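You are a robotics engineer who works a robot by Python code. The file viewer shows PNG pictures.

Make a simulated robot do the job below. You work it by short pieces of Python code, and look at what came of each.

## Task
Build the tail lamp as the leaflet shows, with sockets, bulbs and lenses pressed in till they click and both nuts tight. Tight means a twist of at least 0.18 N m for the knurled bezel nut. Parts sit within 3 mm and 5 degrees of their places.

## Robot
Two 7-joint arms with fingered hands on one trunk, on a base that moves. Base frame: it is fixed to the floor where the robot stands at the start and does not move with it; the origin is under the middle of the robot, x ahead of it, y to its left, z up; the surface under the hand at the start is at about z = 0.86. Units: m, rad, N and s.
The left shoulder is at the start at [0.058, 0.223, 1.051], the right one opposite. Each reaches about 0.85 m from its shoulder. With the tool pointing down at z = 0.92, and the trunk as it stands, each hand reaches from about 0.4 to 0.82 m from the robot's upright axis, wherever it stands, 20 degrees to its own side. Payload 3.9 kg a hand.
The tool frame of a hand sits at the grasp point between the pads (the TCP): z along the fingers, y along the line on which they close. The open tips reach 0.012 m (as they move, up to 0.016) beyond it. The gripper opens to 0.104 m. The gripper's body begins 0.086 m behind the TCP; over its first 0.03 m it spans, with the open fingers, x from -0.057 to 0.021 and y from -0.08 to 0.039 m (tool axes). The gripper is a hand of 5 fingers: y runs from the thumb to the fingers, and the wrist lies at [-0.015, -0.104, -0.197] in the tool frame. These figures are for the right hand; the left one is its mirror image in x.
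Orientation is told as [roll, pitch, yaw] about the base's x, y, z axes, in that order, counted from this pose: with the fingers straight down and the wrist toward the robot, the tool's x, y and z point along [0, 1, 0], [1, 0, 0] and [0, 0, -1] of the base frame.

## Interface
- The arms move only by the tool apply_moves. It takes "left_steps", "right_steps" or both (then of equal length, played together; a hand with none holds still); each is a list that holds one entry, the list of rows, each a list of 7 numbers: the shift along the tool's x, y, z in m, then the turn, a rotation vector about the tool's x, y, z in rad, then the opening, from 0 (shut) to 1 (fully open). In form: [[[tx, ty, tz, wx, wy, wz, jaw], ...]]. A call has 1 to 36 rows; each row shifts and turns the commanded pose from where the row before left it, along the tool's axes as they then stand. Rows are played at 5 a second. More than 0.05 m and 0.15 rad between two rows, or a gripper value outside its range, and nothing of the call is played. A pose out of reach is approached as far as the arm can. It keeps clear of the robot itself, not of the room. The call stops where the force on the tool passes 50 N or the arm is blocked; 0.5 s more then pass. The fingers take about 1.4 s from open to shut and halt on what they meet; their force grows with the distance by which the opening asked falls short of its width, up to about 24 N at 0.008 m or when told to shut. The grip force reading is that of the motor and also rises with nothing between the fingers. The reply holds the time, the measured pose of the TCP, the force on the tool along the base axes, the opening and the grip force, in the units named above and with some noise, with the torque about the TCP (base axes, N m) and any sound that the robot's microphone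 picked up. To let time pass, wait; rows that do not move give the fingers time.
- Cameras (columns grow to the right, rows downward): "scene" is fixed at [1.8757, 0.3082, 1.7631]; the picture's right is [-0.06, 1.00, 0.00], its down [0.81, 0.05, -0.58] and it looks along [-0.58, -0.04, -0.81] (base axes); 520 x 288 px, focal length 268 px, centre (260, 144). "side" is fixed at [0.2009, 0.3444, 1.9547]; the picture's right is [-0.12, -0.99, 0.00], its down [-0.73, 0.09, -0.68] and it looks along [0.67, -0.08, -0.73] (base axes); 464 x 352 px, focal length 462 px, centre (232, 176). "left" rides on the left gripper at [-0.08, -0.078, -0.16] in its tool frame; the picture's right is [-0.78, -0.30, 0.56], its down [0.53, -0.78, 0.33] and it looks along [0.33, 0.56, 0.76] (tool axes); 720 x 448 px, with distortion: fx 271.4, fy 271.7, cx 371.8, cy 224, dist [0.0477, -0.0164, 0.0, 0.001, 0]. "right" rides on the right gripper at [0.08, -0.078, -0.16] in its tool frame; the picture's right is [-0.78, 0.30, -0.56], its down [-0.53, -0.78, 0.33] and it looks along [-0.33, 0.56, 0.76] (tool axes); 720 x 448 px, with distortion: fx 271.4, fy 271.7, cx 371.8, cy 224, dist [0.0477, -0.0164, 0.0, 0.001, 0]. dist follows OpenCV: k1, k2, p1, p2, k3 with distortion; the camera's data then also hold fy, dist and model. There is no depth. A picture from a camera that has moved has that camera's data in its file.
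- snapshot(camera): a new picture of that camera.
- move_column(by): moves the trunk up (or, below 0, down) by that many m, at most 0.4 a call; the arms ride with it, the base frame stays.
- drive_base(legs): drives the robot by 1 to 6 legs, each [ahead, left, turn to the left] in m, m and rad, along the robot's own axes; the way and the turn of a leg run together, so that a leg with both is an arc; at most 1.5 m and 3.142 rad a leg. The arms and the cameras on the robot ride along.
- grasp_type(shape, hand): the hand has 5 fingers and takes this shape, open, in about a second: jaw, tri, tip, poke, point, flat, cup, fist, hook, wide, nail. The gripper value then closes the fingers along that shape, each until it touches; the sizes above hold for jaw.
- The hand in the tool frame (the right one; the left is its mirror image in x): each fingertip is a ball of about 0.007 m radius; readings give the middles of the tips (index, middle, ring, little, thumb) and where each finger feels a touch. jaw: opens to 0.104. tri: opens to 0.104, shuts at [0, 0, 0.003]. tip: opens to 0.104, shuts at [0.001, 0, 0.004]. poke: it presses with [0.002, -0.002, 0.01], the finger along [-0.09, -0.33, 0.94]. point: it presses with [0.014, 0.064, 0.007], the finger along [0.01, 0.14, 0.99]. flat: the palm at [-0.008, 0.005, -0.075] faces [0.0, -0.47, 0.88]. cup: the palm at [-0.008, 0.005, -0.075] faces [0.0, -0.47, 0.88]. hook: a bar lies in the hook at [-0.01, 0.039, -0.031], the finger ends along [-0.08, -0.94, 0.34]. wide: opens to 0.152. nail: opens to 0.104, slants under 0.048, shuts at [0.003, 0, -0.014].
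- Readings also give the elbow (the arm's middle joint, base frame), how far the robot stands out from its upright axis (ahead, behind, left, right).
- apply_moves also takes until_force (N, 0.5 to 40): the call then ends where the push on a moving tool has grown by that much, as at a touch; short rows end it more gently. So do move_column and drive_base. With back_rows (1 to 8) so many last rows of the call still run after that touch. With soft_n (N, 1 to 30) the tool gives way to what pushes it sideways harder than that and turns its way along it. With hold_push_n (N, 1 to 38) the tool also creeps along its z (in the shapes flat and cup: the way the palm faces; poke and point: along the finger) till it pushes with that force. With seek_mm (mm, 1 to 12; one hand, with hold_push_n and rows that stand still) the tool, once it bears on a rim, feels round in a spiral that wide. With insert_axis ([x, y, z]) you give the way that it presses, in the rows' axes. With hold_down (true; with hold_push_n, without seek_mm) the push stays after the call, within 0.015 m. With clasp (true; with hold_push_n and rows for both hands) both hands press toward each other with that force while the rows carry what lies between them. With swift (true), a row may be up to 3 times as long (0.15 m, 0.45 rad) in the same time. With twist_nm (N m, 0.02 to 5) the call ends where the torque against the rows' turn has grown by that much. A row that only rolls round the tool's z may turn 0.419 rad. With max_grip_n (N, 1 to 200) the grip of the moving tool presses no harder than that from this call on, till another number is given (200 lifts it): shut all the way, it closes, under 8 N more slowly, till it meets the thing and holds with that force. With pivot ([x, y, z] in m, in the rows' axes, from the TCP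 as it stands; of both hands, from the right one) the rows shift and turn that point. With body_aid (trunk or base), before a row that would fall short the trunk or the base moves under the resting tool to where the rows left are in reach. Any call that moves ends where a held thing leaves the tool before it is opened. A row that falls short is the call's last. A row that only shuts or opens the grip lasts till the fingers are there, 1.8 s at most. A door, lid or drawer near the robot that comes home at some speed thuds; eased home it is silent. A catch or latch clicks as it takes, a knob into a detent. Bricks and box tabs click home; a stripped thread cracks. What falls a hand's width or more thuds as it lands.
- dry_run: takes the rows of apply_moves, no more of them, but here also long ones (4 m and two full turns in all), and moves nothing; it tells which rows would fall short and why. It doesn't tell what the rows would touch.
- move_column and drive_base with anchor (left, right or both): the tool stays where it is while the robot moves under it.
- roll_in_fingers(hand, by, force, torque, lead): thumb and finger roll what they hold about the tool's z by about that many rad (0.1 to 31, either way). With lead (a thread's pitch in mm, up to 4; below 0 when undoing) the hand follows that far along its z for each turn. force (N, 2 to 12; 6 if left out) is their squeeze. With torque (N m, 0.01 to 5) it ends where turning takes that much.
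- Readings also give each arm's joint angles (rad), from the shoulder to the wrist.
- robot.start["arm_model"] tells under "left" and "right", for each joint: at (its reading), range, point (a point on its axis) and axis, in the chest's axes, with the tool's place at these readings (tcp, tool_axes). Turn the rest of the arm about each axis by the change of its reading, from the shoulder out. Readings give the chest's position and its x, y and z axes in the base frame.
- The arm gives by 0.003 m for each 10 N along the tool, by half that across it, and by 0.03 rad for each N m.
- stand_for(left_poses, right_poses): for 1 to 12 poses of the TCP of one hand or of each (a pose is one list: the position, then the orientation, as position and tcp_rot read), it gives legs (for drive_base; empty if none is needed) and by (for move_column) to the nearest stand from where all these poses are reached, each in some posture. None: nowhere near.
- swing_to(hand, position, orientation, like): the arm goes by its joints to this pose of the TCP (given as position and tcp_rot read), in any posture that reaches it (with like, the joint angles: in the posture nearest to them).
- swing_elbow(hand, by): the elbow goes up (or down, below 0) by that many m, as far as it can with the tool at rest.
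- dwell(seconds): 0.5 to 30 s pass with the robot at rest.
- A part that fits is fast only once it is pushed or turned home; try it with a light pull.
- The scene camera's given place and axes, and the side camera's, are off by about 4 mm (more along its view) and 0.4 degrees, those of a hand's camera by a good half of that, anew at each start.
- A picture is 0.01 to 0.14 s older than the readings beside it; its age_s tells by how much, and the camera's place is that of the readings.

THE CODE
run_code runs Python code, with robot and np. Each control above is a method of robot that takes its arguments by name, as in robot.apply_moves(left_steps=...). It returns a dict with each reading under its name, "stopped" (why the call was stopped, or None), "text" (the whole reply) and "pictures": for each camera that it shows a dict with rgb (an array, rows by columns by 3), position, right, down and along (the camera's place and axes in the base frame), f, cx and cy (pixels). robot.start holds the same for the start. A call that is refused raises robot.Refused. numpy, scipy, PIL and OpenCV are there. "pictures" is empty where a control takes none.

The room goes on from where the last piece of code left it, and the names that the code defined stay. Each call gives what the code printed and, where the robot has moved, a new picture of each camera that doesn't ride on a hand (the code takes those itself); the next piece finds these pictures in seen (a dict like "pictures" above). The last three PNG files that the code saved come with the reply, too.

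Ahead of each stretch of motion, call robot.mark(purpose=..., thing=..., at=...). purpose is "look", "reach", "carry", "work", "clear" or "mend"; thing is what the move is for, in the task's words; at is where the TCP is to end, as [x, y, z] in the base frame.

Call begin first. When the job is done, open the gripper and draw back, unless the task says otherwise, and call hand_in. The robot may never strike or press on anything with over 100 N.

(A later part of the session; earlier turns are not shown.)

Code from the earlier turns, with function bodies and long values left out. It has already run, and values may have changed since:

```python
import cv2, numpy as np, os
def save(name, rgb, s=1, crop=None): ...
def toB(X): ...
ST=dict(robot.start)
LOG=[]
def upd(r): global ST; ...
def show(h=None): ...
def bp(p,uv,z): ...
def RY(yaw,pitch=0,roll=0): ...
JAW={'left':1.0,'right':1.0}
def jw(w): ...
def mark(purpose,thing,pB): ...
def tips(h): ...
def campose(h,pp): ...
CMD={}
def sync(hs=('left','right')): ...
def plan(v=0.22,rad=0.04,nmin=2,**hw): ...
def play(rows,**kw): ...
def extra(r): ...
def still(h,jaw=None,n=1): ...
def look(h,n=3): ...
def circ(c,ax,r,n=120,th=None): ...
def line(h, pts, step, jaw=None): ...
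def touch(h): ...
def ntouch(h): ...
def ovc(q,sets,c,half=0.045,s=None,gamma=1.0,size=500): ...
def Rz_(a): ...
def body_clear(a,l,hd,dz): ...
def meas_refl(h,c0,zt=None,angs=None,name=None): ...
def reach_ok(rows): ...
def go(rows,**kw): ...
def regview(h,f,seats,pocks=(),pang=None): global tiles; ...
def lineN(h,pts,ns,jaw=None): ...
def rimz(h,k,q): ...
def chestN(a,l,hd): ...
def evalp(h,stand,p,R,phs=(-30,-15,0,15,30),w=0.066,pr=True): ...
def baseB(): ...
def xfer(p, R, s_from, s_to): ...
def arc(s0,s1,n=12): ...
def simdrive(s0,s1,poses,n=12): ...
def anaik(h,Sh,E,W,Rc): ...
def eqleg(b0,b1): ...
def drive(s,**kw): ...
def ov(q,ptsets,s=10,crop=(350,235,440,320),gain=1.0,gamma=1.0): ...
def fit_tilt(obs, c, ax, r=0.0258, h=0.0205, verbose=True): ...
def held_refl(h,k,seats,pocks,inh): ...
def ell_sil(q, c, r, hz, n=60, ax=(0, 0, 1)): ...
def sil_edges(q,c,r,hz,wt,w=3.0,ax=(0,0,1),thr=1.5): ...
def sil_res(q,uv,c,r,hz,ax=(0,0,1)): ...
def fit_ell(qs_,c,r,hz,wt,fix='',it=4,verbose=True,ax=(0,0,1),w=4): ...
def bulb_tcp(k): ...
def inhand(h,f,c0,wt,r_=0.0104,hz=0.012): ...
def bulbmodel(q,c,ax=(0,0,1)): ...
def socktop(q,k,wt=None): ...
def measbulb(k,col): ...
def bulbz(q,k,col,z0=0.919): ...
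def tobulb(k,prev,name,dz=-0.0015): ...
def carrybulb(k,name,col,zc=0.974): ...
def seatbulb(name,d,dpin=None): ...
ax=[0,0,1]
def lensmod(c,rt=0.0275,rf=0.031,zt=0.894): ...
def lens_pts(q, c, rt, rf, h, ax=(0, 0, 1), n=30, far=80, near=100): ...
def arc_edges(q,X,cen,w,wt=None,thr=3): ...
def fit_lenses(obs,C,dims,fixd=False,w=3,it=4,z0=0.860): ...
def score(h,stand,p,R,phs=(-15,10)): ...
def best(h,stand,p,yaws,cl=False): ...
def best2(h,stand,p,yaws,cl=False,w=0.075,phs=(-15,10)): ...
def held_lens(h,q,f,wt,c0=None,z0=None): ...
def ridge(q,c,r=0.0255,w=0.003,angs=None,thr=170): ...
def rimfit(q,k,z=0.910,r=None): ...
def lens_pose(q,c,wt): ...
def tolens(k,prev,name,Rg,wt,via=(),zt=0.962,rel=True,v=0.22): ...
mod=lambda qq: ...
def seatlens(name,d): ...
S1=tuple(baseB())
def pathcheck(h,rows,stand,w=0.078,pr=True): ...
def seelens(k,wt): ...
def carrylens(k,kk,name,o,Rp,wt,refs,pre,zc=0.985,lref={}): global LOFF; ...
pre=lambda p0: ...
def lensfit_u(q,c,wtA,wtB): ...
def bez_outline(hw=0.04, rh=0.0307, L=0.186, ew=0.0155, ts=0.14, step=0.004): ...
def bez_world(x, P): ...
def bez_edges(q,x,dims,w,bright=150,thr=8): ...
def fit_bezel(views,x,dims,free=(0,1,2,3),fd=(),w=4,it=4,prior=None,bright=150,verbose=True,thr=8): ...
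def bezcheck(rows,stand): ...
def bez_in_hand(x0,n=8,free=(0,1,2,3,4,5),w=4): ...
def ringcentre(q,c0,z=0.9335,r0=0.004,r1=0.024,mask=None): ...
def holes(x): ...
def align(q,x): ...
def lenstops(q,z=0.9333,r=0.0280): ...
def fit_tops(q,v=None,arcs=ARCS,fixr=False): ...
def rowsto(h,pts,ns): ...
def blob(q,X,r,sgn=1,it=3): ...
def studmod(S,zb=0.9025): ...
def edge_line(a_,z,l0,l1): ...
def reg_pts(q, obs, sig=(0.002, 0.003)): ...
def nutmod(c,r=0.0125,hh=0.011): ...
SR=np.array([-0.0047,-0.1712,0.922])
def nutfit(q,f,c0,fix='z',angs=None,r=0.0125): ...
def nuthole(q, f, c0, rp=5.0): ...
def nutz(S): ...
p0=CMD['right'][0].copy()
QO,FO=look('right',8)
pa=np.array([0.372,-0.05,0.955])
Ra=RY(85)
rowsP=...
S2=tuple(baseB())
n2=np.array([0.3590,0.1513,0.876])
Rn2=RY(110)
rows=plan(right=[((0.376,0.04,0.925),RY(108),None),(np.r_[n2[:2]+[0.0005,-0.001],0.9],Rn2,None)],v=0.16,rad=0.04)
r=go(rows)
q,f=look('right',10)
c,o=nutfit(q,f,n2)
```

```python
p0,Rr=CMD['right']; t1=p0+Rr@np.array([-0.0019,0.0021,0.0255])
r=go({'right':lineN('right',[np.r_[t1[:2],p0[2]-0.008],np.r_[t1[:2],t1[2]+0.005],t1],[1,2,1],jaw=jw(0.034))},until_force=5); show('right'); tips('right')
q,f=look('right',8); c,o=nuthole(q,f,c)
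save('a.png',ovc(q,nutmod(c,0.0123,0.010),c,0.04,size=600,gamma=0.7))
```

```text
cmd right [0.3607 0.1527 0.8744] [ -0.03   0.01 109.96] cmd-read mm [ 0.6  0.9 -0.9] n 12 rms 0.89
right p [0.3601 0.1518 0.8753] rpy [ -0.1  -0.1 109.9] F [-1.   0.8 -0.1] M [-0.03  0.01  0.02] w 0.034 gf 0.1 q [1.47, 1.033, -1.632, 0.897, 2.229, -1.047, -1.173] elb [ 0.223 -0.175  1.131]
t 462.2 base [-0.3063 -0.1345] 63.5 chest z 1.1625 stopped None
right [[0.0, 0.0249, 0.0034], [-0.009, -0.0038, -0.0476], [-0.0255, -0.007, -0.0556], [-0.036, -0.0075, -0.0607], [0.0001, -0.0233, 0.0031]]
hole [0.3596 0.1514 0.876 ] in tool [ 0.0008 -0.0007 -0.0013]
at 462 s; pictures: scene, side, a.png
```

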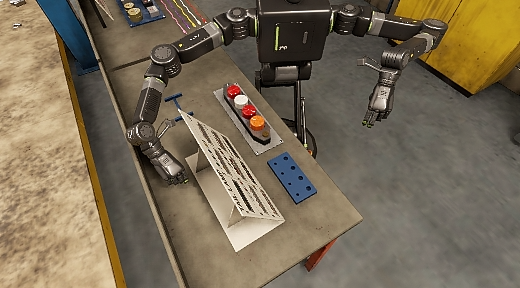

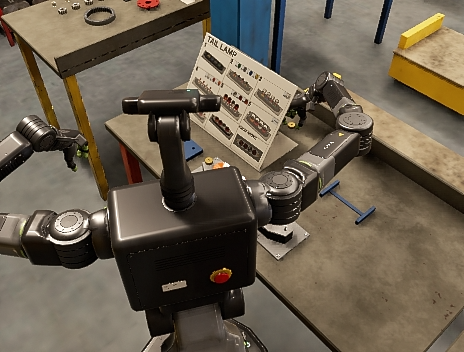

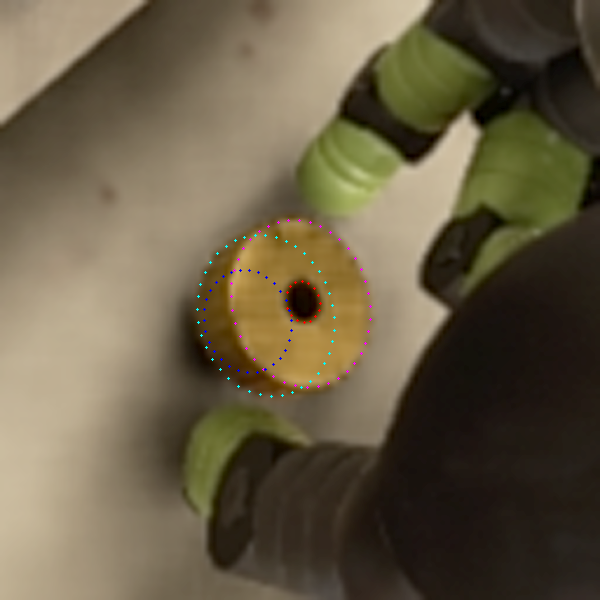

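```python
r=play({'right':still('right',0.0,1)+still('right',0.0,2)},max_grip_n=12); show('right'); tips('right')
q,f=look('right',8); c,NOFF=nuthole(q,f,c)
S3=(-0.475,-0.15,15); pa=np.array([0.21,-0.125,0.97]); Ra=RY(52)
for s in arc(np.array(S2),np.array(S3),6): print(s.round(3),round(body_clear(*s,0.1),3),end=' '); evalp('right',tuple(s),pa,Ra,w=0.025)
simdrive(S2,S3,{'left':CMD['left']},4)
for y in (35,15,-10,-30): evalp('right',S3,(*SR[:2],0.925),RY(y),w=0.038)
p0=CMD['right'][0].copy()
rowsQ=plan(right=[(p0+[0.001,-0.002,0.028],None,None),((0.372,0.03,0.925),RY(106),None),((0.33,-0.07,0.955),RY(80),None),(pa,Ra,None)],v=0.2,rad=0.04)
pathcheck('right',rowsQ,S2,0.025); print(reach_ok(rowsQ))
```

```text
> left_mean force: [-0.16, -0.04, 0.23]
   > right_mean force: [0.01, -0.17, 0.09]
   > right_touch: [[0.0001, 0.0123, 0.0043], -, -, -, [0.0008, -0.0132, 0.0024]]
cmd right [0.3606 0.1529 0.8747] [ -0.02   0.03 109.99] cmd-read mm [ 0.3  1.2 -0.3] n 12 rms 0.94
right p [0.3603 0.1516 0.875 ] rpy [ -0.1  -0.1 109.9] F [-1.  -0.4 -1.4] M [-0.01 -0.01 -0.01] w 0.0186 gf 11.8 q [1.47, 1.033, -1.632, 0.897, 2.229, -1.047, -1.173] elb [ 0.223 -0.175  1.131]
t 463.9 base [-0.3063 -0.1345] 63.5 chest z 1.1625 stopped None
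right [[0.0001, 0.0158, 0.0037], [-0.0083, -0.0037, -0.0555], [-0.025, -0.0075, -0.0624], [-0.0354, -0.0068, -0.0692], [0.0001, -0.0175, 0.0024]]
hole [0.3602 0.1509 0.876 ] in tool [ 0.0005 -0.0013 -0.0013]
[-0.306 -0.134 63.505] 0.047 [ 0.21  -0.125  0.97 ] hand 156 wall 215 arm [34, 103, 173, 173, 173] marg ['0.07j4', '0.07j4', '0.07j4', '0.07j4', '0.07j4'] q4 [np.float64(2.44)] elb [[0.06, -0.5, 1.17]]
[-0.338 -0.149 53.804] 0.078 [ 0.21  -0.125  0.97 ] hand 156 wall 215 arm [40, 106, 173, 173, 173] marg ['0.25j4', '0.25j4', '0.25j4', '0.25j4', '0.25j4'] q4 [np.float64(2.26)] elb [[0.07, -0.51, 1.17]]
[-0.372 -0.158 44.103] 0.115 [ 0.21  -0.125  0.97 ] hand 156 wall 215 arm [49, 111, 173, 173, 173] marg ['0.49j4', '0.49j4', '0.49j4', '0.49j4', '0.49j4'] q4 [np.float64(2.02)] elb [[0.06, -0.5, 1.17]]
[-0.406 -0.161 34.402] 0.157 [ 0.21  -0.125  0.97 ] hand 156 wall 215 arm [63, 118, 173, 173, 173] marg ['0.66j6', '0.77j4', '0.77j4', '0.42j3', '0.34j1'] q4 [np.float64(1.75)] elb [[0.03, -0.49, 1.17]]
[-0.441 -0.158 24.701] 0.202 [ 0.21  -0.125  0.97 ] hand 156 wall 215 arm [82, 128, 173, 173, 173] marg ['0.74j6', '0.90j6', '1.00j3', '0.62j3', '0.28j3'] q4 [np.float64(1.42)] elb [[-0.02, -0.46, 1.17]]
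[-0.475 -0.15  15.   ] 0.249 [ 0.21  -0.125  0.97 ] hand 156 wall 215 arm [111, 143, 173, 173, 173] marg ['0.82j6', '0.87j2', '0.89j2', '0.70j3', '0.41j3'] q4 [np.float64(1.0)] elb [[-0.07, -0.41, 1.17]]
[-0.31 -0.13 63.5 ] leg 0.465 | left [-0.34  0.35  1.  ] hand 0.420 arm 0.103 elb [-0.72  0.22  1.19]
[-0.36 -0.16 47.34] leg 0.473 | left [-0.25  0.32  1.  ] hand 0.339 arm 0.103 elb [-0.66  0.3   1.19]
[-0.42 -0.16 31.17] leg 0.503 | left [-0.18  0.27  1.  ] hand 0.277 arm 0.103 elb [-0.58  0.36  1.19]
[-0.48 -0.15 15.  ] leg 0.548 | left [-0.13  0.2   1.  ] hand 0.232 arm 0.103 elb [-0.48  0.4   1.19]
[-0.005 -0.171  0.925] hand 233 wall 419 arm [20, 84, 144, 144, 144] marg ['0.37j4', '0.37j4', '0.37j4', '0.37j4', '0.24j3'] q4 [np.float64(2.14)] elb [[-0.12, -0.54, 1.14]]
[-0.005 -0.171  0.925] hand 240 wall 422 arm [19, 83, 144, 144, 144] marg ['0.30j6', '0.35j4', '0.35j4', '0.35j4', '0.29j3'] q4 [np.float64(2.16)] elb [[-0.11, -0.52, 1.14]]
[-0.005 -0.171  0.925] hand 253 wall 422 arm [22, 84, 144, 144, 144] marg ['0.01j6', '0.14j6', '0.30j6', '0.41j4', '0.37j3'] q4 [np.float64(2.11)] elb [[-0.09, -0.47, 1.14]]
[-0.005 -0.171  0.925] hand 254 wall 424 arm [26, 87, 144, 144, 144] marg ['-0.20j6', '-0.06j6', '0.11j6', '0.30j6', '0.41j3'] q4 [np.float64(2.0)] elb [[-0.08, -0.43, 1.14]]
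[0.361 0.152 0.882] 109 hand 39 wall 58 arm [74, 73, 70] [0.84, 0.69, 0.41]
[0.362 0.146 0.898] 109 hand 43 wall 58 arm [75, 74, 72] [0.82, 0.69, 0.41]
[0.365 0.116 0.909] 108 hand 50 wall 58 arm [90, 90, 90] [0.81, 0.7, 0.43]
[0.368 0.078 0.916] 107 hand 72 wall 57 arm [107, 107, 107] [0.8, 0.71, 0.36]
[0.369 0.042 0.923] 106 hand 100 wall 59 arm [124, 129, 129] [0.78, 0.71, 0.15]
[0.363 0.01  0.931] 100 hand 118 wall 66 arm [125, 145, 145] [0.82, 0.76, 0.49]
[ 0.352 -0.018  0.939] 93 hand 118 wall 78 arm [126, 158, 158] [0.77, 0.83, 0.57]
[ 0.34  -0.046  0.948] 86 hand 124 wall 91 arm [127, 167, 167] [0.4, 0.8, 0.66]
[ 0.321 -0.07   0.955] 78 hand 130 wall 108 arm [128, 173, 173] [0.62, 0.68, 0.63]
[ 0.294 -0.087  0.96 ] 71 hand 132 wall 134 arm [127, 173, 173] [0.5, 0.5, 0.5]
[ 0.262 -0.101  0.963] 64 hand 137 wall 163 arm [127, 173, 173] [0.33, 0.33, 0.33]
[ 0.233 -0.114  0.967] 57 hand 147 wall 192 arm [127, 173, 173] [0.18, 0.18, 0.18]
[ 0.216 -0.122  0.969] 53 hand 154 wall 209 arm [127, 173, 173] [0.1, 0.1, 0.1]
[ 0.21  -0.125  0.97 ] 52 hand 156 wall 215 arm [127, 173, 173] [0.07, 0.07, 0.07]
True
at 464 s; pictures: scene, side
```

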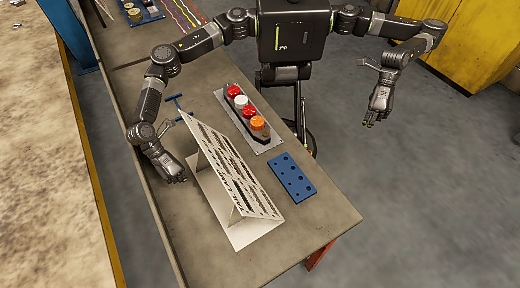

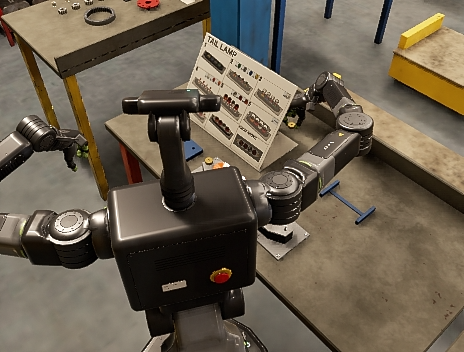

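```python
pa=np.array([0.232,-0.116,0.968]); Ra=RY(50)
evalp('right',S2,pa,Ra); evalp('right',S3,pa,Ra)
mark('carry','knurled nut',np.r_[SR[:2],0.927])
rowsQ=plan(right=[(p0+[0.001,-0.002,0.028],None,None),((0.372,0.03,0.925),RY(106),None),((0.33,-0.07,0.955),RY(80),None),(pa,Ra,None)],v=0.2,rad=0.04)
r=go(rowsQ); show('right')
assert ntouch('right')>=2
r=drive(S3,anchor='right'); S3=tuple(baseB())
Rs=RY(22); hv=np.r_[SR[:2]-(Rs@NOFF)[:2],0.956]
rows=plan(right=[(np.r_[hv[:2]+[0.02,0],0.968],RY(24),None),(hv,Rs,None)],v=0.2,rad=0.03)
pathcheck('right',rows,S3,0.025); print(reach_ok(rows),touch('right'))
```

```text
[ 0.232 -0.116  0.968] hand 139 wall 191 arm [34, 103, 173, 173, 173] marg ['0.14j4', '0.14j4', '0.14j4', '0.14j4', '0.14j4'] q4 [np.float64(2.38)] elb [[0.08, -0.49, 1.17]]
[ 0.232 -0.116  0.968] hand 139 wall 191 arm [122, 148, 173, 173, 173] marg ['0.74j2', '0.79j2', '0.79j4', '0.71j3', '0.44j3'] q4 [np.float64(0.83)] elb [[-0.07, -0.38, 1.17]]
   > right_touch: [[-0.0012, 0.012, 0.0037], -, -, -, [0.0001, -0.0132, 0.0029]]
cmd right [ 0.2322 -0.1161  0.9678] [ 0.05 -0.01 50.03] cmd-read mm [-0.4 -1.6 -1.2] n 12 rms 0.88
right p [ 0.2326 -0.1145  0.969 ] rpy [-0.1 -0.1 50.1] F [-0.8  0.2 -0.7] M [-0.01 -0.02  0.  ] w 0.0184 gf 11.7 q [1.531, 2.161, -1.51, 2.36, 1.281, -0.955, 0.539] elb [ 0.079 -0.489  1.178]
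t 468.0 base [-0.3063 -0.1345] 63.5 chest z 1.1654 stopped None
leg [-0.145  0.098 -0.862] got [-0.148   0.1008 -0.854 ]
   > right_touch: [[0.0003, 0.0119, 0.0037], -, -, -, [-0.0005, -0.0128, 0.0028]]
cmd left [-0.1271  0.1945  0.9998] [ 0.07  0.08 -9.44] cmd-read mm [-0.7 -0.4  1.8] n 12 rms 0.95
cmd right [ 0.2313 -0.1057  0.9685] [-0.02  0.05 50.57] cmd-read mm [-1.8 -2.1  1.3] n 12 rms 0.92
left p [-0.1264  0.1949  0.998 ] rpy [-0.1  0.1 -9.4] F [ 0.7 -0.1 -0.2] M [-0.01 -0.    0.04] w 0.0405 gf 0.0 q [1.515, 1.257, -1.325, 2.19, 1.3, -1.152, 0.564] elb [-0.472  0.4    1.155]
right p [ 0.2331 -0.1035  0.9672] rpy [-0.1  0.1 50.6] F [-1.1  0.1 -0.7] M [-0.02  0.02 -0.01] w 0.0184 gf 11.8 q [1.553, 0.337, -1.368, 0.763, 1.548, -1.023, -0.251] elb [-0.072 -0.368  1.145]
t 475.3 base [-0.4794 -0.1489] 14.57 chest z 1.164 stopped None
[0.756, 0.379, 0.6, 0.382]
[ 0.224 -0.108  0.968] 49 hand 141 wall 202 arm [158, 173, 173] [0.77, 0.78, 0.62]
[ 0.204 -0.114  0.968] 47 hand 146 wall 222 arm [153, 173, 173] [0.86, 0.87, 0.61]
[ 0.169 -0.125  0.968] 42 hand 156 wall 256 arm [146, 173, 173] [0.96, 0.89, 0.59]
[ 0.132 -0.136  0.968] 38 hand 171 wall 293 arm [141, 173, 173] [0.9, 0.88, 0.56]
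[ 0.094 -0.148  0.968] 33 hand 192 wall 331 arm [137, 173, 173] [0.79, 0.79, 0.54]
[ 0.057 -0.159  0.968] 28 hand 215 wall 370 arm [134, 173, 173] [0.61, 0.61, 0.51]
[ 0.022 -0.169  0.967] 24 hand 238 wall 405 arm [131, 173, 173] [0.46, 0.46, 0.46]
[ 0.003 -0.171  0.96 ] 22 hand 247 wall 423 arm [125, 173, 173] [0.39, 0.39, 0.39]
[-0.003 -0.171  0.956] 21 hand 249 wall 429 arm [123, 173, 173] [0.37, 0.37, 0.37]
True right_touch: [[0.0003, 0.0119, 0.0037], -, -, -, [-0.0005, -0.0128, 0.0028]]
at 475 s; pictures: scene, side
```

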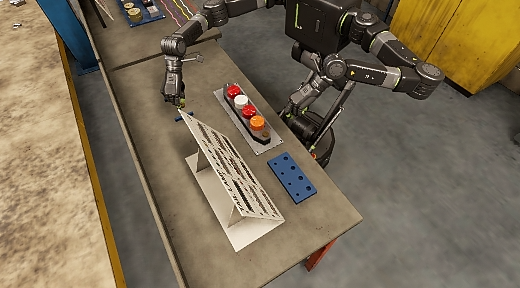

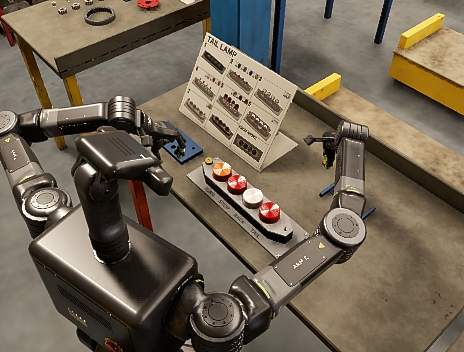

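```python
r=play(rows); show('right'); tips('right')
q,f=look('right',10); pT,RT_=campose('right',f); c,o=nuthole(q,f,pT+RT_@NOFF)
uvs=blob(q,SR,3.5); Sx=bp(q,uvs[None],0.922)[0]; print('stud',Sx,'d',(Sx-c)[:2]*1000)
save('a.png',ovc(q,nutmod(c,0.0123,0.010)[:3]+[circ(SR,ax,0.003,16),circ([*SR[:2],0.9078],ax,0.004,16),circ(Sx,ax,0.002,12)],c-[0,0,0.02],0.035,size=900,gamma=0.9)); save('b.png',q['rgb'],2)
```

```text
> right_touch: [[0.0006, 0.0122, 0.0041], -, -, -, [0.0005, -0.0125, 0.0028]]
cmd right [-0.0031 -0.1712  0.9559] [-0.    0.01 22.  ] cmd-read mm [-0.9  0.2 -1.4] n 12 rms 0.88
right p [-0.0022 -0.1714  0.9573] rpy [-0.2  0.2 22.2] F [-0.5 -0.6 -0.1] M [ 0.03  0.01 -0.03] w 0.0184 gf 11.7 q [1.552, 0.85, -1.524, 2.152, 0.932, -1.353, 1.23] elb [-0.116 -0.526  1.149]
t 478.2 base [-0.4794 -0.1489] 14.57 chest z 1.1654 stopped None
right [[0.0001, 0.0158, 0.0037], [-0.0084, -0.0031, -0.0594], [-0.025, -0.0038, -0.0651], [-0.0371, -0.0064, -0.0704], [-0.0005, -0.0178, 0.0026]]
hole [-0.004  -0.1714  0.9583] in tool [ 0.0001 -0.0011 -0.0013]
stud [-0.0046 -0.1724  0.922 ] d [-0.5918 -1.0451]
at 478 s; pictures: scene, side, a.png, b.png
```

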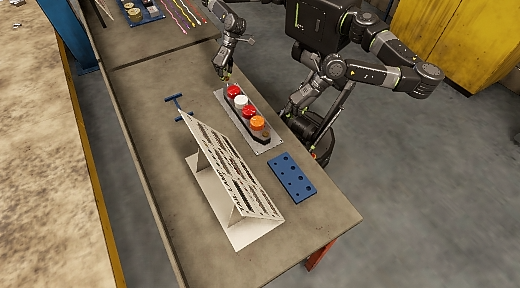

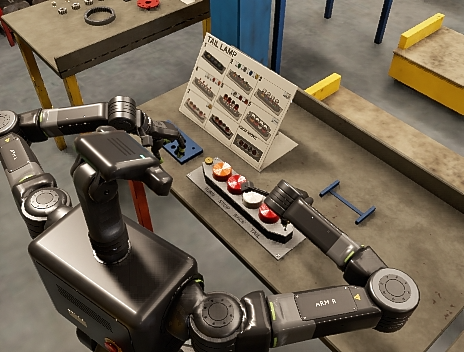

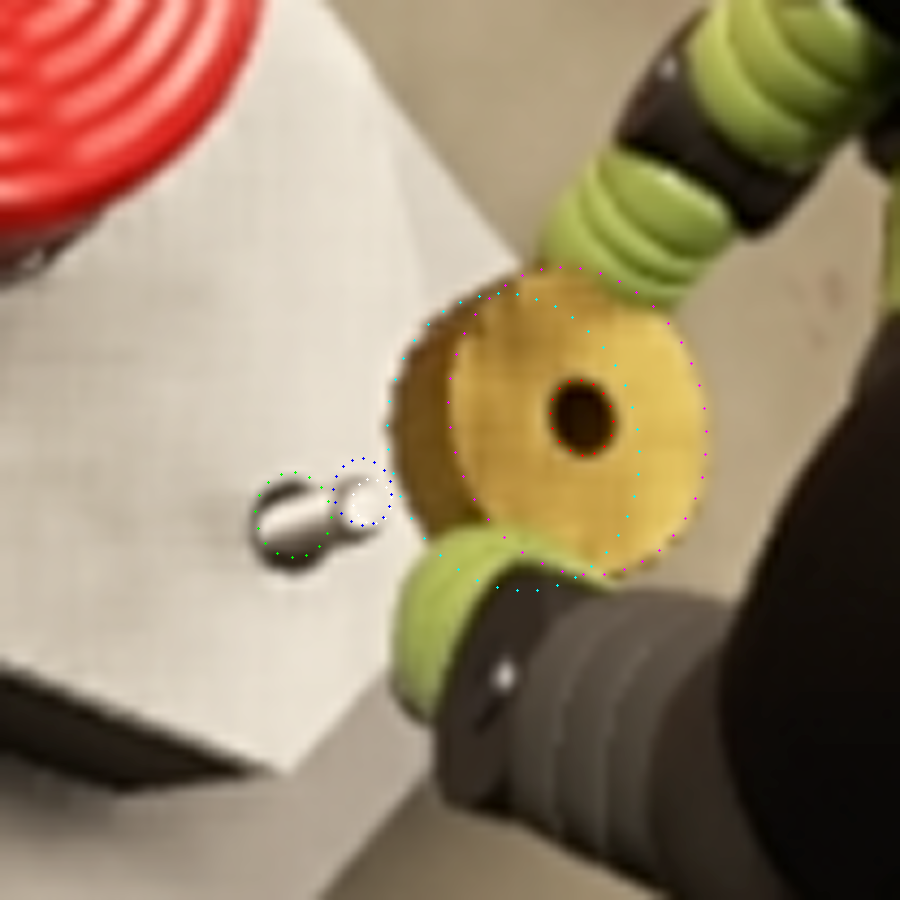

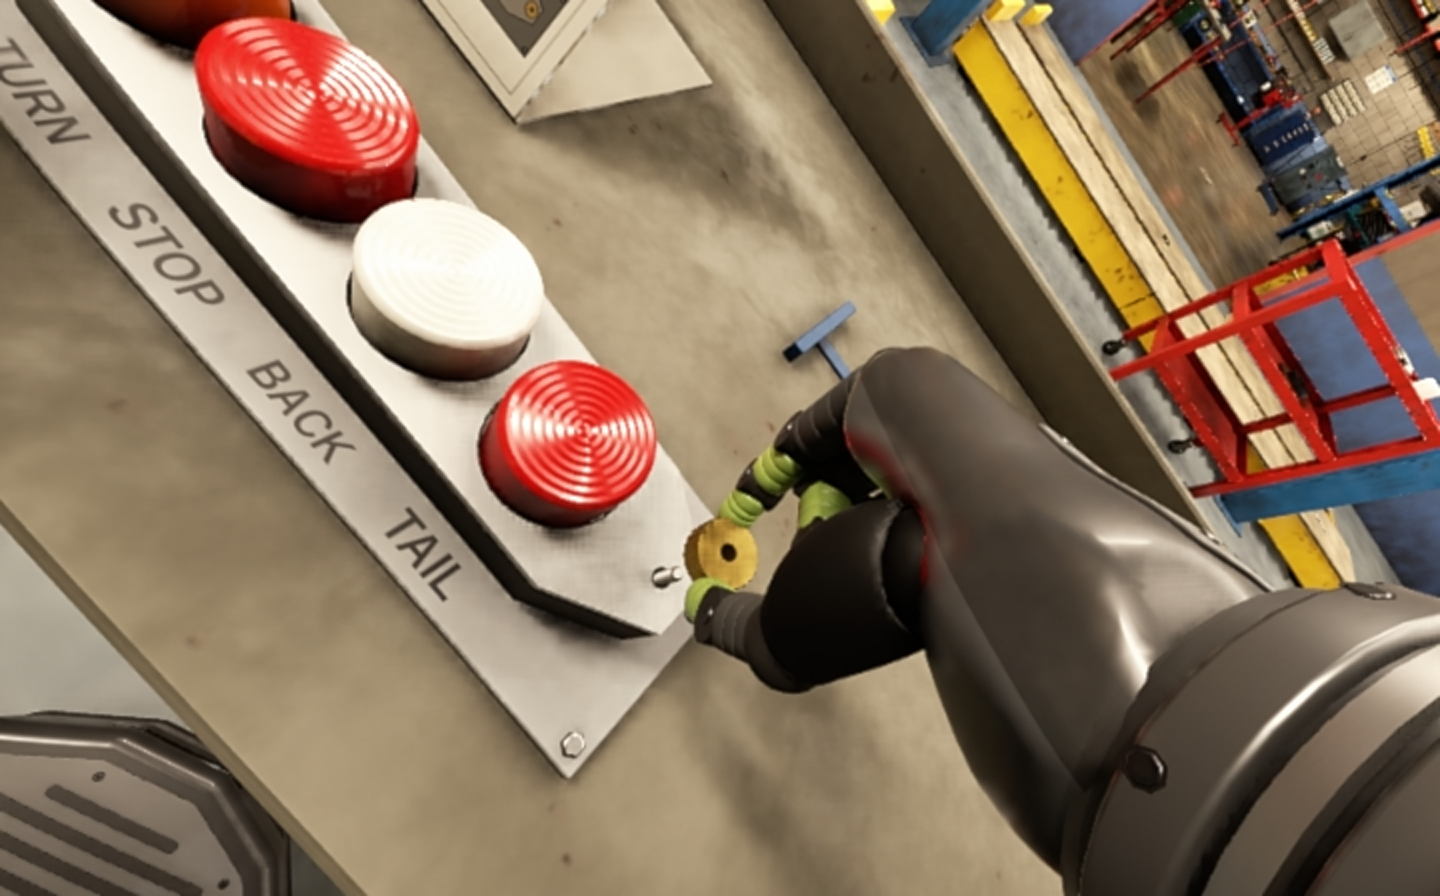

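```python
p0=CMD['right'][0].copy(); xy=p0[:2]+[-0.0010,-0.0010]
r=go({'right':line('right',[np.r_[xy,0.950],np.r_[xy,0.940],np.r_[xy,0.930],np.r_[xy,0.9215]],[0.006,0.005,0.002,0.001])},until_force=2.5); show('right'); tips('right')
SRv=np.r_[Sx[:2]+[-0.0003,0],0.922]
q,f,X=nutz(SRv)
save('a.png',ovc(q,nutmod(X,0.0123,0.010)[:3],X-[0,0,0.005],0.035,size=600,gamma=0.8))
```

```text
> right_touch: [[-0.0005, 0.0116, 0.004], -, -, -, [0.0007, -0.0131, 0.0037]]
   > stopped in row 9 (right hand): the force on the tool changed by as much as was asked; the commanded pose now lies on the row's line, as far along as the tool got
STOPPED stopped in row 9 (right hand): the force on the tool changed by as much as was asked; the commanded pose now lies on the row's line, as far along as the tool got
cmd right [-0.0042 -0.172   0.935 ] [-0.01 -0.   21.99] cmd-read mm [-1.3  1.3  0.2] n 12 rms 0.84
right p [-0.0028 -0.1733  0.9348] rpy [-0.2  0.2 22.2] F [ 1.3  2.1 -1.8] M [0.   0.   0.04] w 0.0183 gf 11.7 q [1.501, 0.857, -1.545, 2.157, 0.869, -1.326, 1.248] elb [-0.119 -0.53   1.138]
t 480.5 base [-0.4794 -0.1489] 14.57 chest z 1.1654 stopped stopped in row 9 (right hand): the force on the tool changed by as much as was asked; the commanded pose now lies on the row's line, as far along as the tool got
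right [[0.0001, 0.0158, 0.0037], [-0.0084, -0.0031, -0.0594], [-0.025, -0.0038, -0.0651], [-0.0371, -0.0064, -0.0704], [-0.0005, -0.0178, 0.0026]]
hole [-0.0048 -0.1729  0.9366] in tool [ 0.     -0.0011 -0.0014]
nut top on stud axis [-0.005  -0.1728  0.937 ] miss [-0.2 -0.4] in tool [ 0.0002 -0.0012 -0.0018]
at 480 s; pictures: scene, side, a.png
```

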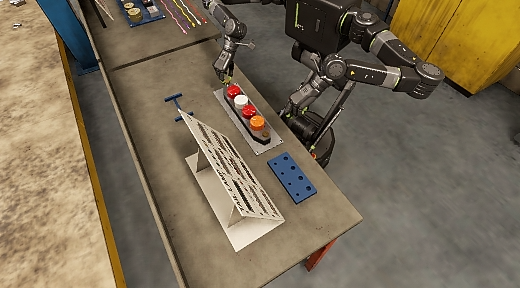

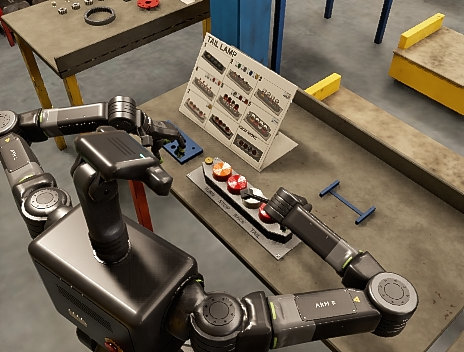

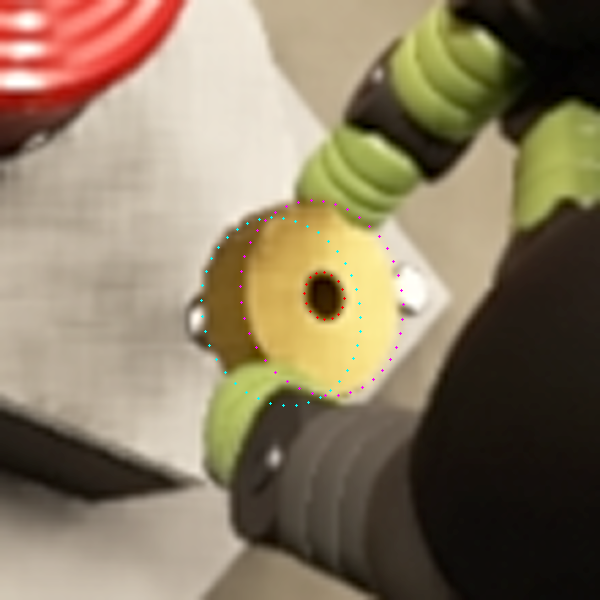

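```python
p0=CMD['right'][0].copy(); xy=p0[:2]+[0.0004,0.0009]
r=go({'right':line('right',[np.r_[xy,0.9345],np.r_[xy,0.929],np.r_[xy,0.9215]],[0.002,0.002,0.001])},until_force=3); show('right'); tips('right')
q,f,X=nutz(SRv)
save('a.png',ovc(q,nutmod(X,0.0123,0.010)[:3],X-[0,0,0.005],0.035,size=600,gamma=0.8))
```

```text
> right_touch: [[-0.0006, 0.0122, 0.0043], -, -, -, [0.0003, -0.014, 0.0032]]
   > stopped in row 10 (right hand): the force on the tool changed by as much as was asked; the commanded pose now lies on the row's line, as far along as the tool got
STOPPED stopped in row 10 (right hand): the force on the tool changed by as much as was asked; the commanded pose now lies on the row's line, as far along as the tool got
cmd right [-0.0037 -0.1711  0.9264] [ 0.01 -0.   21.99] cmd-read mm [-0.2 -0.9 -1.3] n 12 rms 0.83
right p [-0.0035 -0.1702  0.9277] rpy [-0.2  0.2 22.2] F [0.6 0.6 0.9] M [ 0.02 -0.03  0.  ] w 0.0184 gf 11.5 q [1.484, 0.85, -1.55, 2.15, 0.845, -1.319, 1.255] elb [-0.119 -0.524  1.134]
t 483.0 base [-0.4794 -0.1489] 14.57 chest z 1.1654 stopped stopped in row 10 (right hand): the force on the tool changed by as much as was asked; the commanded pose now lies on the row's line, as far along as the tool got
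right [[0.0001, 0.0158, 0.0037], [-0.0084, -0.0031, -0.0594], [-0.025, -0.0038, -0.0651], [-0.0371, -0.0064, -0.0704], [-0.0005, -0.0178, 0.0026]]
hole [-0.0057 -0.1707  0.9284] in tool [ 0.0002 -0.0014 -0.0014]
nut top on stud axis [-0.0044 -0.1713  0.9262] miss [0.5 1.1] in tool [-0.0009 -0.0003  0.0008]
at 483 s; pictures: scene, side, a.png
```

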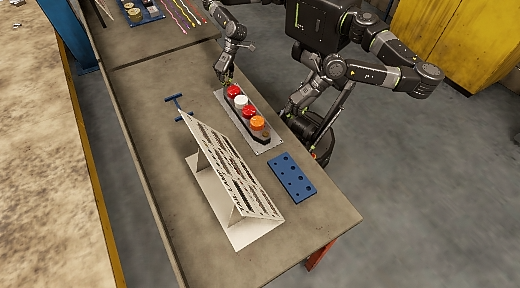

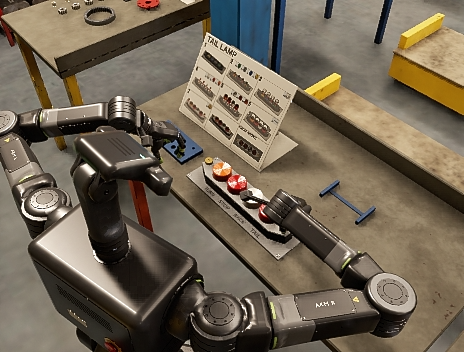

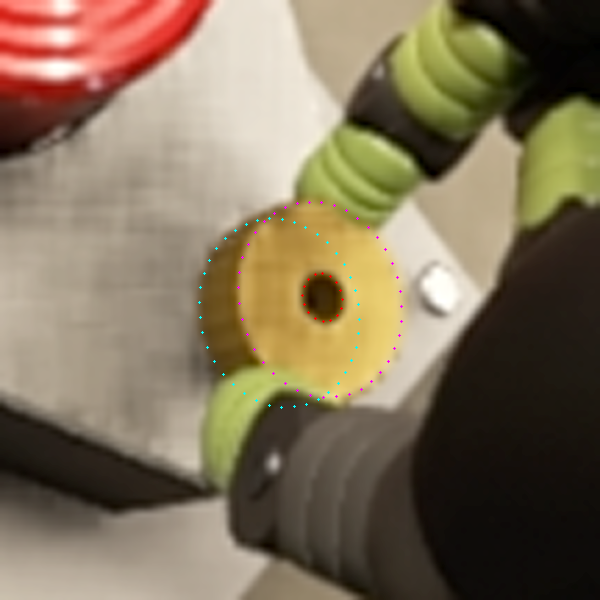

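```python
show('right')
print(CMD['right'], JAW)
```

```text
right p [-0.0035 -0.1702  0.9277] rpy [-0.2  0.2 22.2] F [0.6 0.6 0.9] M [ 0.02 -0.03  0.  ] w 0.0184 gf 11.5 q [1.484, 0.85, -1.55, 2.15, 0.845, -1.319, 1.255] elb [-0.119 -0.524  1.134]
t 483.0 base [-0.4794 -0.1489] 14.57 chest z 1.1654 stopped stopped in row 10 (right hand): the force on the tool changed by as much as was asked; the commanded pose now lies on the row's line, as far along as the tool got
(array([-0.0037, -0.1711,  0.9264]), array([[-0.3745,  0.9272, -0.    ],
       [ 0.9272,  0.3745,  0.0002],
       [ 0.0002,  0.0001, -1.    ]])) {'left': 0.38461538461538464, 'right': 0.0}
at 483 s; pictures: none, as the robot has not moved
```

```python
for L in LOG:
    t=L.get('text','')
    if 'roll' in t.lower() and 'stroke' in t.lower():
        print('t',L['time'], toB(L['right_position']).round(4))
        for ln in t.split('\n'):
            if 'roll' in ln.lower() or 'stroke' in ln.lower(): print('   ',ln[:500])
q,f=look('right',6)
from PIL import Image
Image.fromarray(q['rgb'].astype(np.uint8)).resize((1440,896),Image.LANCZOS).save('r_now.png')
```

```text
t 344.2 [-0.0003  0.1679  0.9257]
    fingers rolled: 6.301
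    strokes: 9
t 420.9 [0.0089 0.1768 0.9204]
    fingers rolled: 17.209
    strokes: 23
at 483 s; pictures: r_now.png
```

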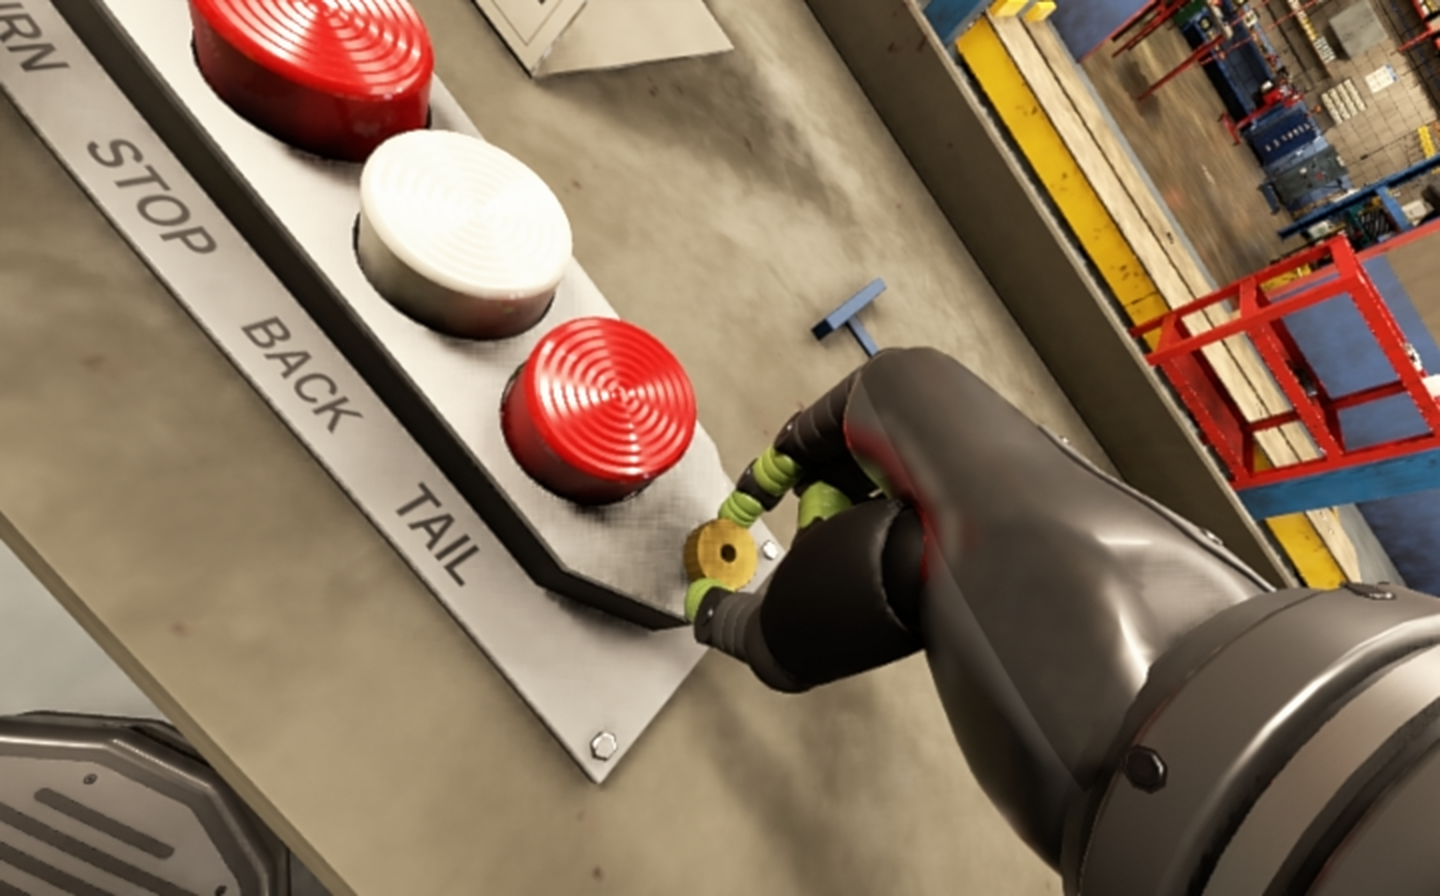

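```python
mark('work','knurled nut',[SR[0],SR[1],0.9254])
r=upd(robot.roll_in_fingers(hand='right',by=6.3,force=7,lead=1.0)); extra(r)
JAW['right']=jw(ST['right_grip_width']); sync(('right',)); show('right'); tips('right')
q,f,X=nutz(SR)
save('a.png',ovc(q,[],np.r_[SR[:2],0.925],half=0.035,size=700))
```

```text
> fingers rolled: 6.266
   > strokes: 9
cmd right [-0.0039 -0.1712  0.9253] [ 0.01 -0.03 22.01] cmd-read mm [ 0.   1.1 -0.2] n 12 rms 0.87
right p [-0.0039 -0.1723  0.9255] rpy [-0.2  0.2 22.2] F [0.3 0.8 1.1] M [-0.02 -0.02  0.01] w 0.0273 gf 0.1 q [1.48, 0.85, -1.552, 2.15, 0.843, -1.318, 1.255] elb [-0.122 -0.526  1.133]
t 501.6 base [-0.4794 -0.1489] 14.57 chest z 1.1654 stopped None
right [[0.0042, 0.0201, 0.0035], [-0.008, -0.0027, -0.0512], [-0.0252, -0.0048, -0.0587], [-0.0371, -0.0074, -0.0657], [-0.004, -0.0218, 0.0027]]
hole [-0.0043 -0.1712  0.9271] in tool [ 0.0003 -0.0005 -0.0014]
nut top on stud axis [-0.0046 -0.171   0.9276] miss [0.1 0.2] in tool [ 0.0006 -0.0007 -0.002 ]
at 502 s; pictures: scene, side, a.png
```

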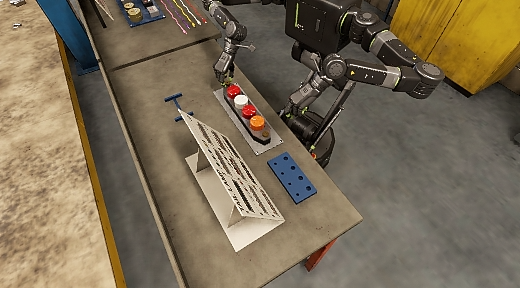

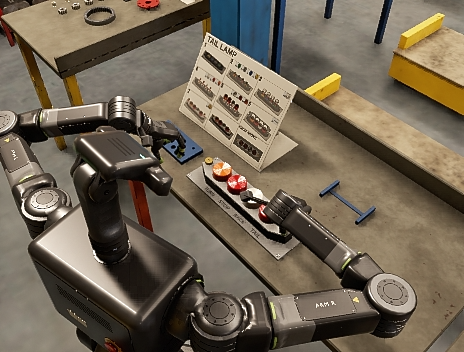

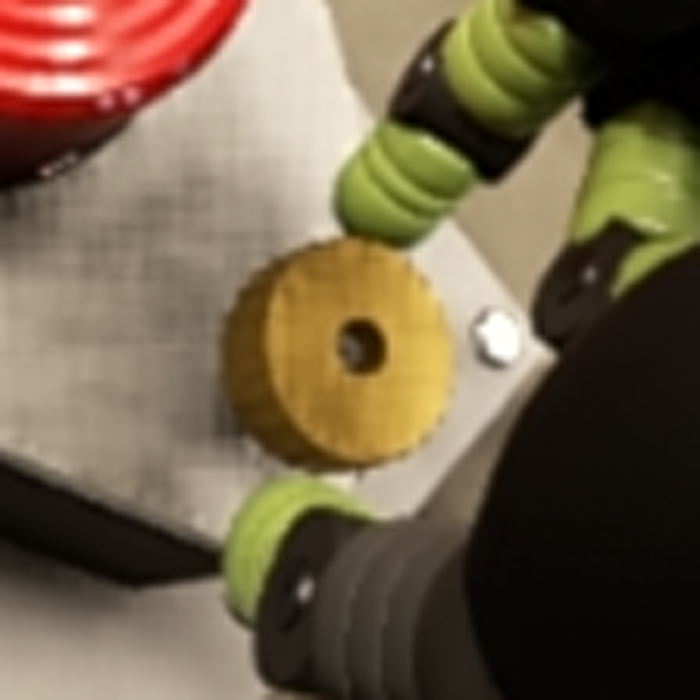

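```python
mark('work','knurled nut',[SR[0],SR[1],0.9225])
r=upd(robot.roll_in_fingers(hand='right',by=20,force=8,lead=1.0,torque=0.08)); extra(r)
JAW['right']=jw(ST['right_grip_width']); sync(('right',)); show('right'); tips('right')
q,f,X=nutz(SR)
save('a.png',ovc(q,[],np.r_[SR[:2],0.923],half=0.035,size=700))
```

```text
> left_mean force: [-0.04, -0.01, -0.04]
   > right_mean force: [-0.44, -0.16, -0.08]
   > fingers rolled: 13.701
   > strokes: 17
   > stopped: the twist at the wrist rose to the torque asked for
cmd right [-0.0038 -0.1712  0.9233] [-0.   -0.01 22.  ] cmd-read mm [0.9 0.3 0.4] n 12 rms 0.82
right p [-0.0047 -0.1715  0.9229] rpy [-0.2  0.2 22.2] F [ 0.2 -0.  -0.6] M [-0.04  0.01  0.04] w 0.0274 gf 0.1 q [1.477, 0.852, -1.553, 2.15, 0.838, -1.316, 1.257] elb [-0.119 -0.526  1.131]
t 538.0 base [-0.4794 -0.1489] 14.57 chest z 1.1654 stopped the twist at the wrist rose to the torque asked for
right [[-0.0008, 0.0218, 0.0044], [-0.008, -0.0027, -0.0512], [-0.0246, -0.0066, -0.059], [-0.0371, -0.0074, -0.0657], [-0.0004, -0.023, 0.003]]
hole [-0.0047 -0.1712  0.9246] in tool [ 0.0003 -0.0002 -0.0014]
nut top on stud axis [-0.0047 -0.1712  0.9246] miss [0. 0.] in tool [ 0.0003 -0.0002 -0.0014]
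at 538 s; pictures: scene, side, a.png
```

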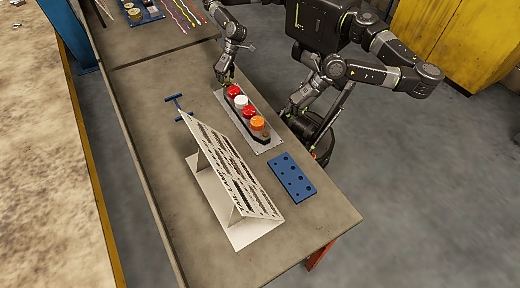

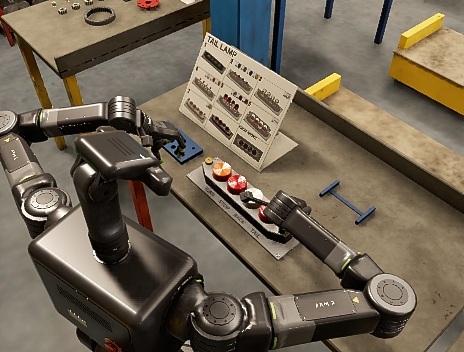

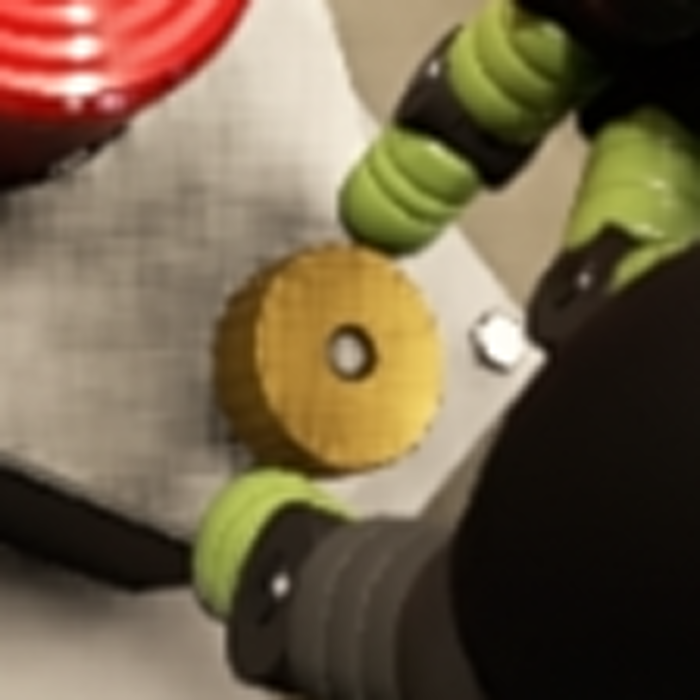

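```python
c,o=nutfit(q,f,np.r_[SR[:2],0.9235],fix='zr',r=0.0121)
print(c)
mark('reach','knurled nut',[SR[0],SR[1],0.954])
rows=plan(right=[(np.r_[CMD['right'][0][:2],0.936],None,jw(0.033)),(np.r_[SR[:2],0.954],RY(35),jw(0.04))],v=0.08,rad=0.01)
print(len(rows['right'])); print(np.round(rows['right'],4))
print(reach_ok(rows))
```

```text
fit [-0.0053 -0.1712  0.9235] 0.0121 med 0.22 [60]
nut top in tool [ 0.0005 -0.0007 -0.0003] TCP [-0.0044 -0.1714  0.9232]
[-0.0053 -0.1712  0.9235]
4
[[ 0.     -0.     -0.0092  0.      0.      0.      0.3067]
 [ 0.0001 -0.0003 -0.0109  0.0001  0.     -0.0923  0.3447]
 [ 0.0002 -0.0003 -0.008   0.0001  0.     -0.1007  0.3745]
 [ 0.0001 -0.0001 -0.0027  0.      0.     -0.0339  0.3846]]
True
at 538 s; pictures: scene, side
```

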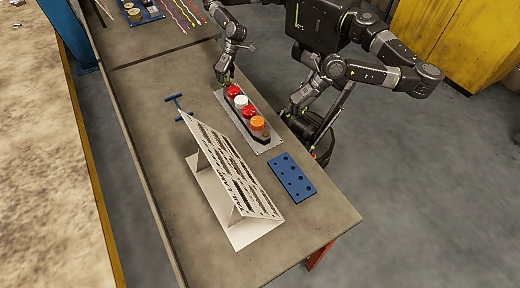

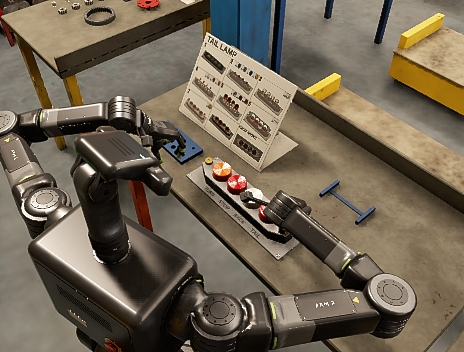

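```python
pathcheck('right',rows,S3,0.104)
r=go(rows); 
r=upd(robot.grasp_type(shape='tri',hand='right')); extra(r)
JAW['right']=1.0; sync(('right',)); show('right'); tips('right')
q,f=look('right',8)
c,o=nutfit(q,f,np.r_[SR[:2],0.9232],fix='zr',r=0.0121)
save('a.png',ovc(q,[],np.r_[SR[:2],0.923],half=0.035,size=700))
```

```text
[-0.004 -0.171  0.932] 21 hand 215 wall 391 arm [110, 151, 151] [0.37, 0.37, 0.37]
[-0.004 -0.171  0.943] 27 hand 214 wall 394 arm [116, 162, 162] [0.37, 0.37, 0.37]
[-0.005 -0.171  0.951] 33 hand 213 wall 398 arm [121, 170, 170] [0.38, 0.38, 0.38]
[-0.005 -0.171  0.954] 35 hand 213 wall 400 arm [122, 173, 173] [0.38, 0.38, 0.38]
cmd right [-0.0046 -0.1712  0.9545] [ 0.01  0.01 34.99] cmd-read mm [-0.3  0.4  0.6] n 12 rms 0.87
cmd right [-0.0046 -0.1712  0.9541] [ 0.02  0.01 35.  ] cmd-read mm [-0.2  0.5  0.1] n 12 rms 1.27
right p [-0.0044 -0.1716  0.954 ] rpy [ 0.  -0.1 35.1] F [-0.1  0.1  0.1] M [ 0.02 -0.    0.03] w 0.0953 gf 0.0 q [1.529, 0.915, -1.506, 2.143, 1.0, -1.19, 0.965] elb [-0.13  -0.545  1.147]
t 540.2 base [-0.4794 -0.1489] 14.57 chest z 1.1654 stopped None
right [[0.0085, 0.0573, 0.0039], [-0.009, 0.0539, 0.0039], [-0.0247, -0.0072, -0.0551], [-0.0368, -0.009, -0.0617], [-0.0005, -0.0585, 0.0021]]
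fit [-0.0051 -0.1713  0.9232] 0.0121 med 0.21 [60]
nut top in tool [ 0.0001 -0.0005  0.0309] TCP [-0.0047 -0.1712  0.9541]
at 542 s; pictures: scene, side, a.png
```

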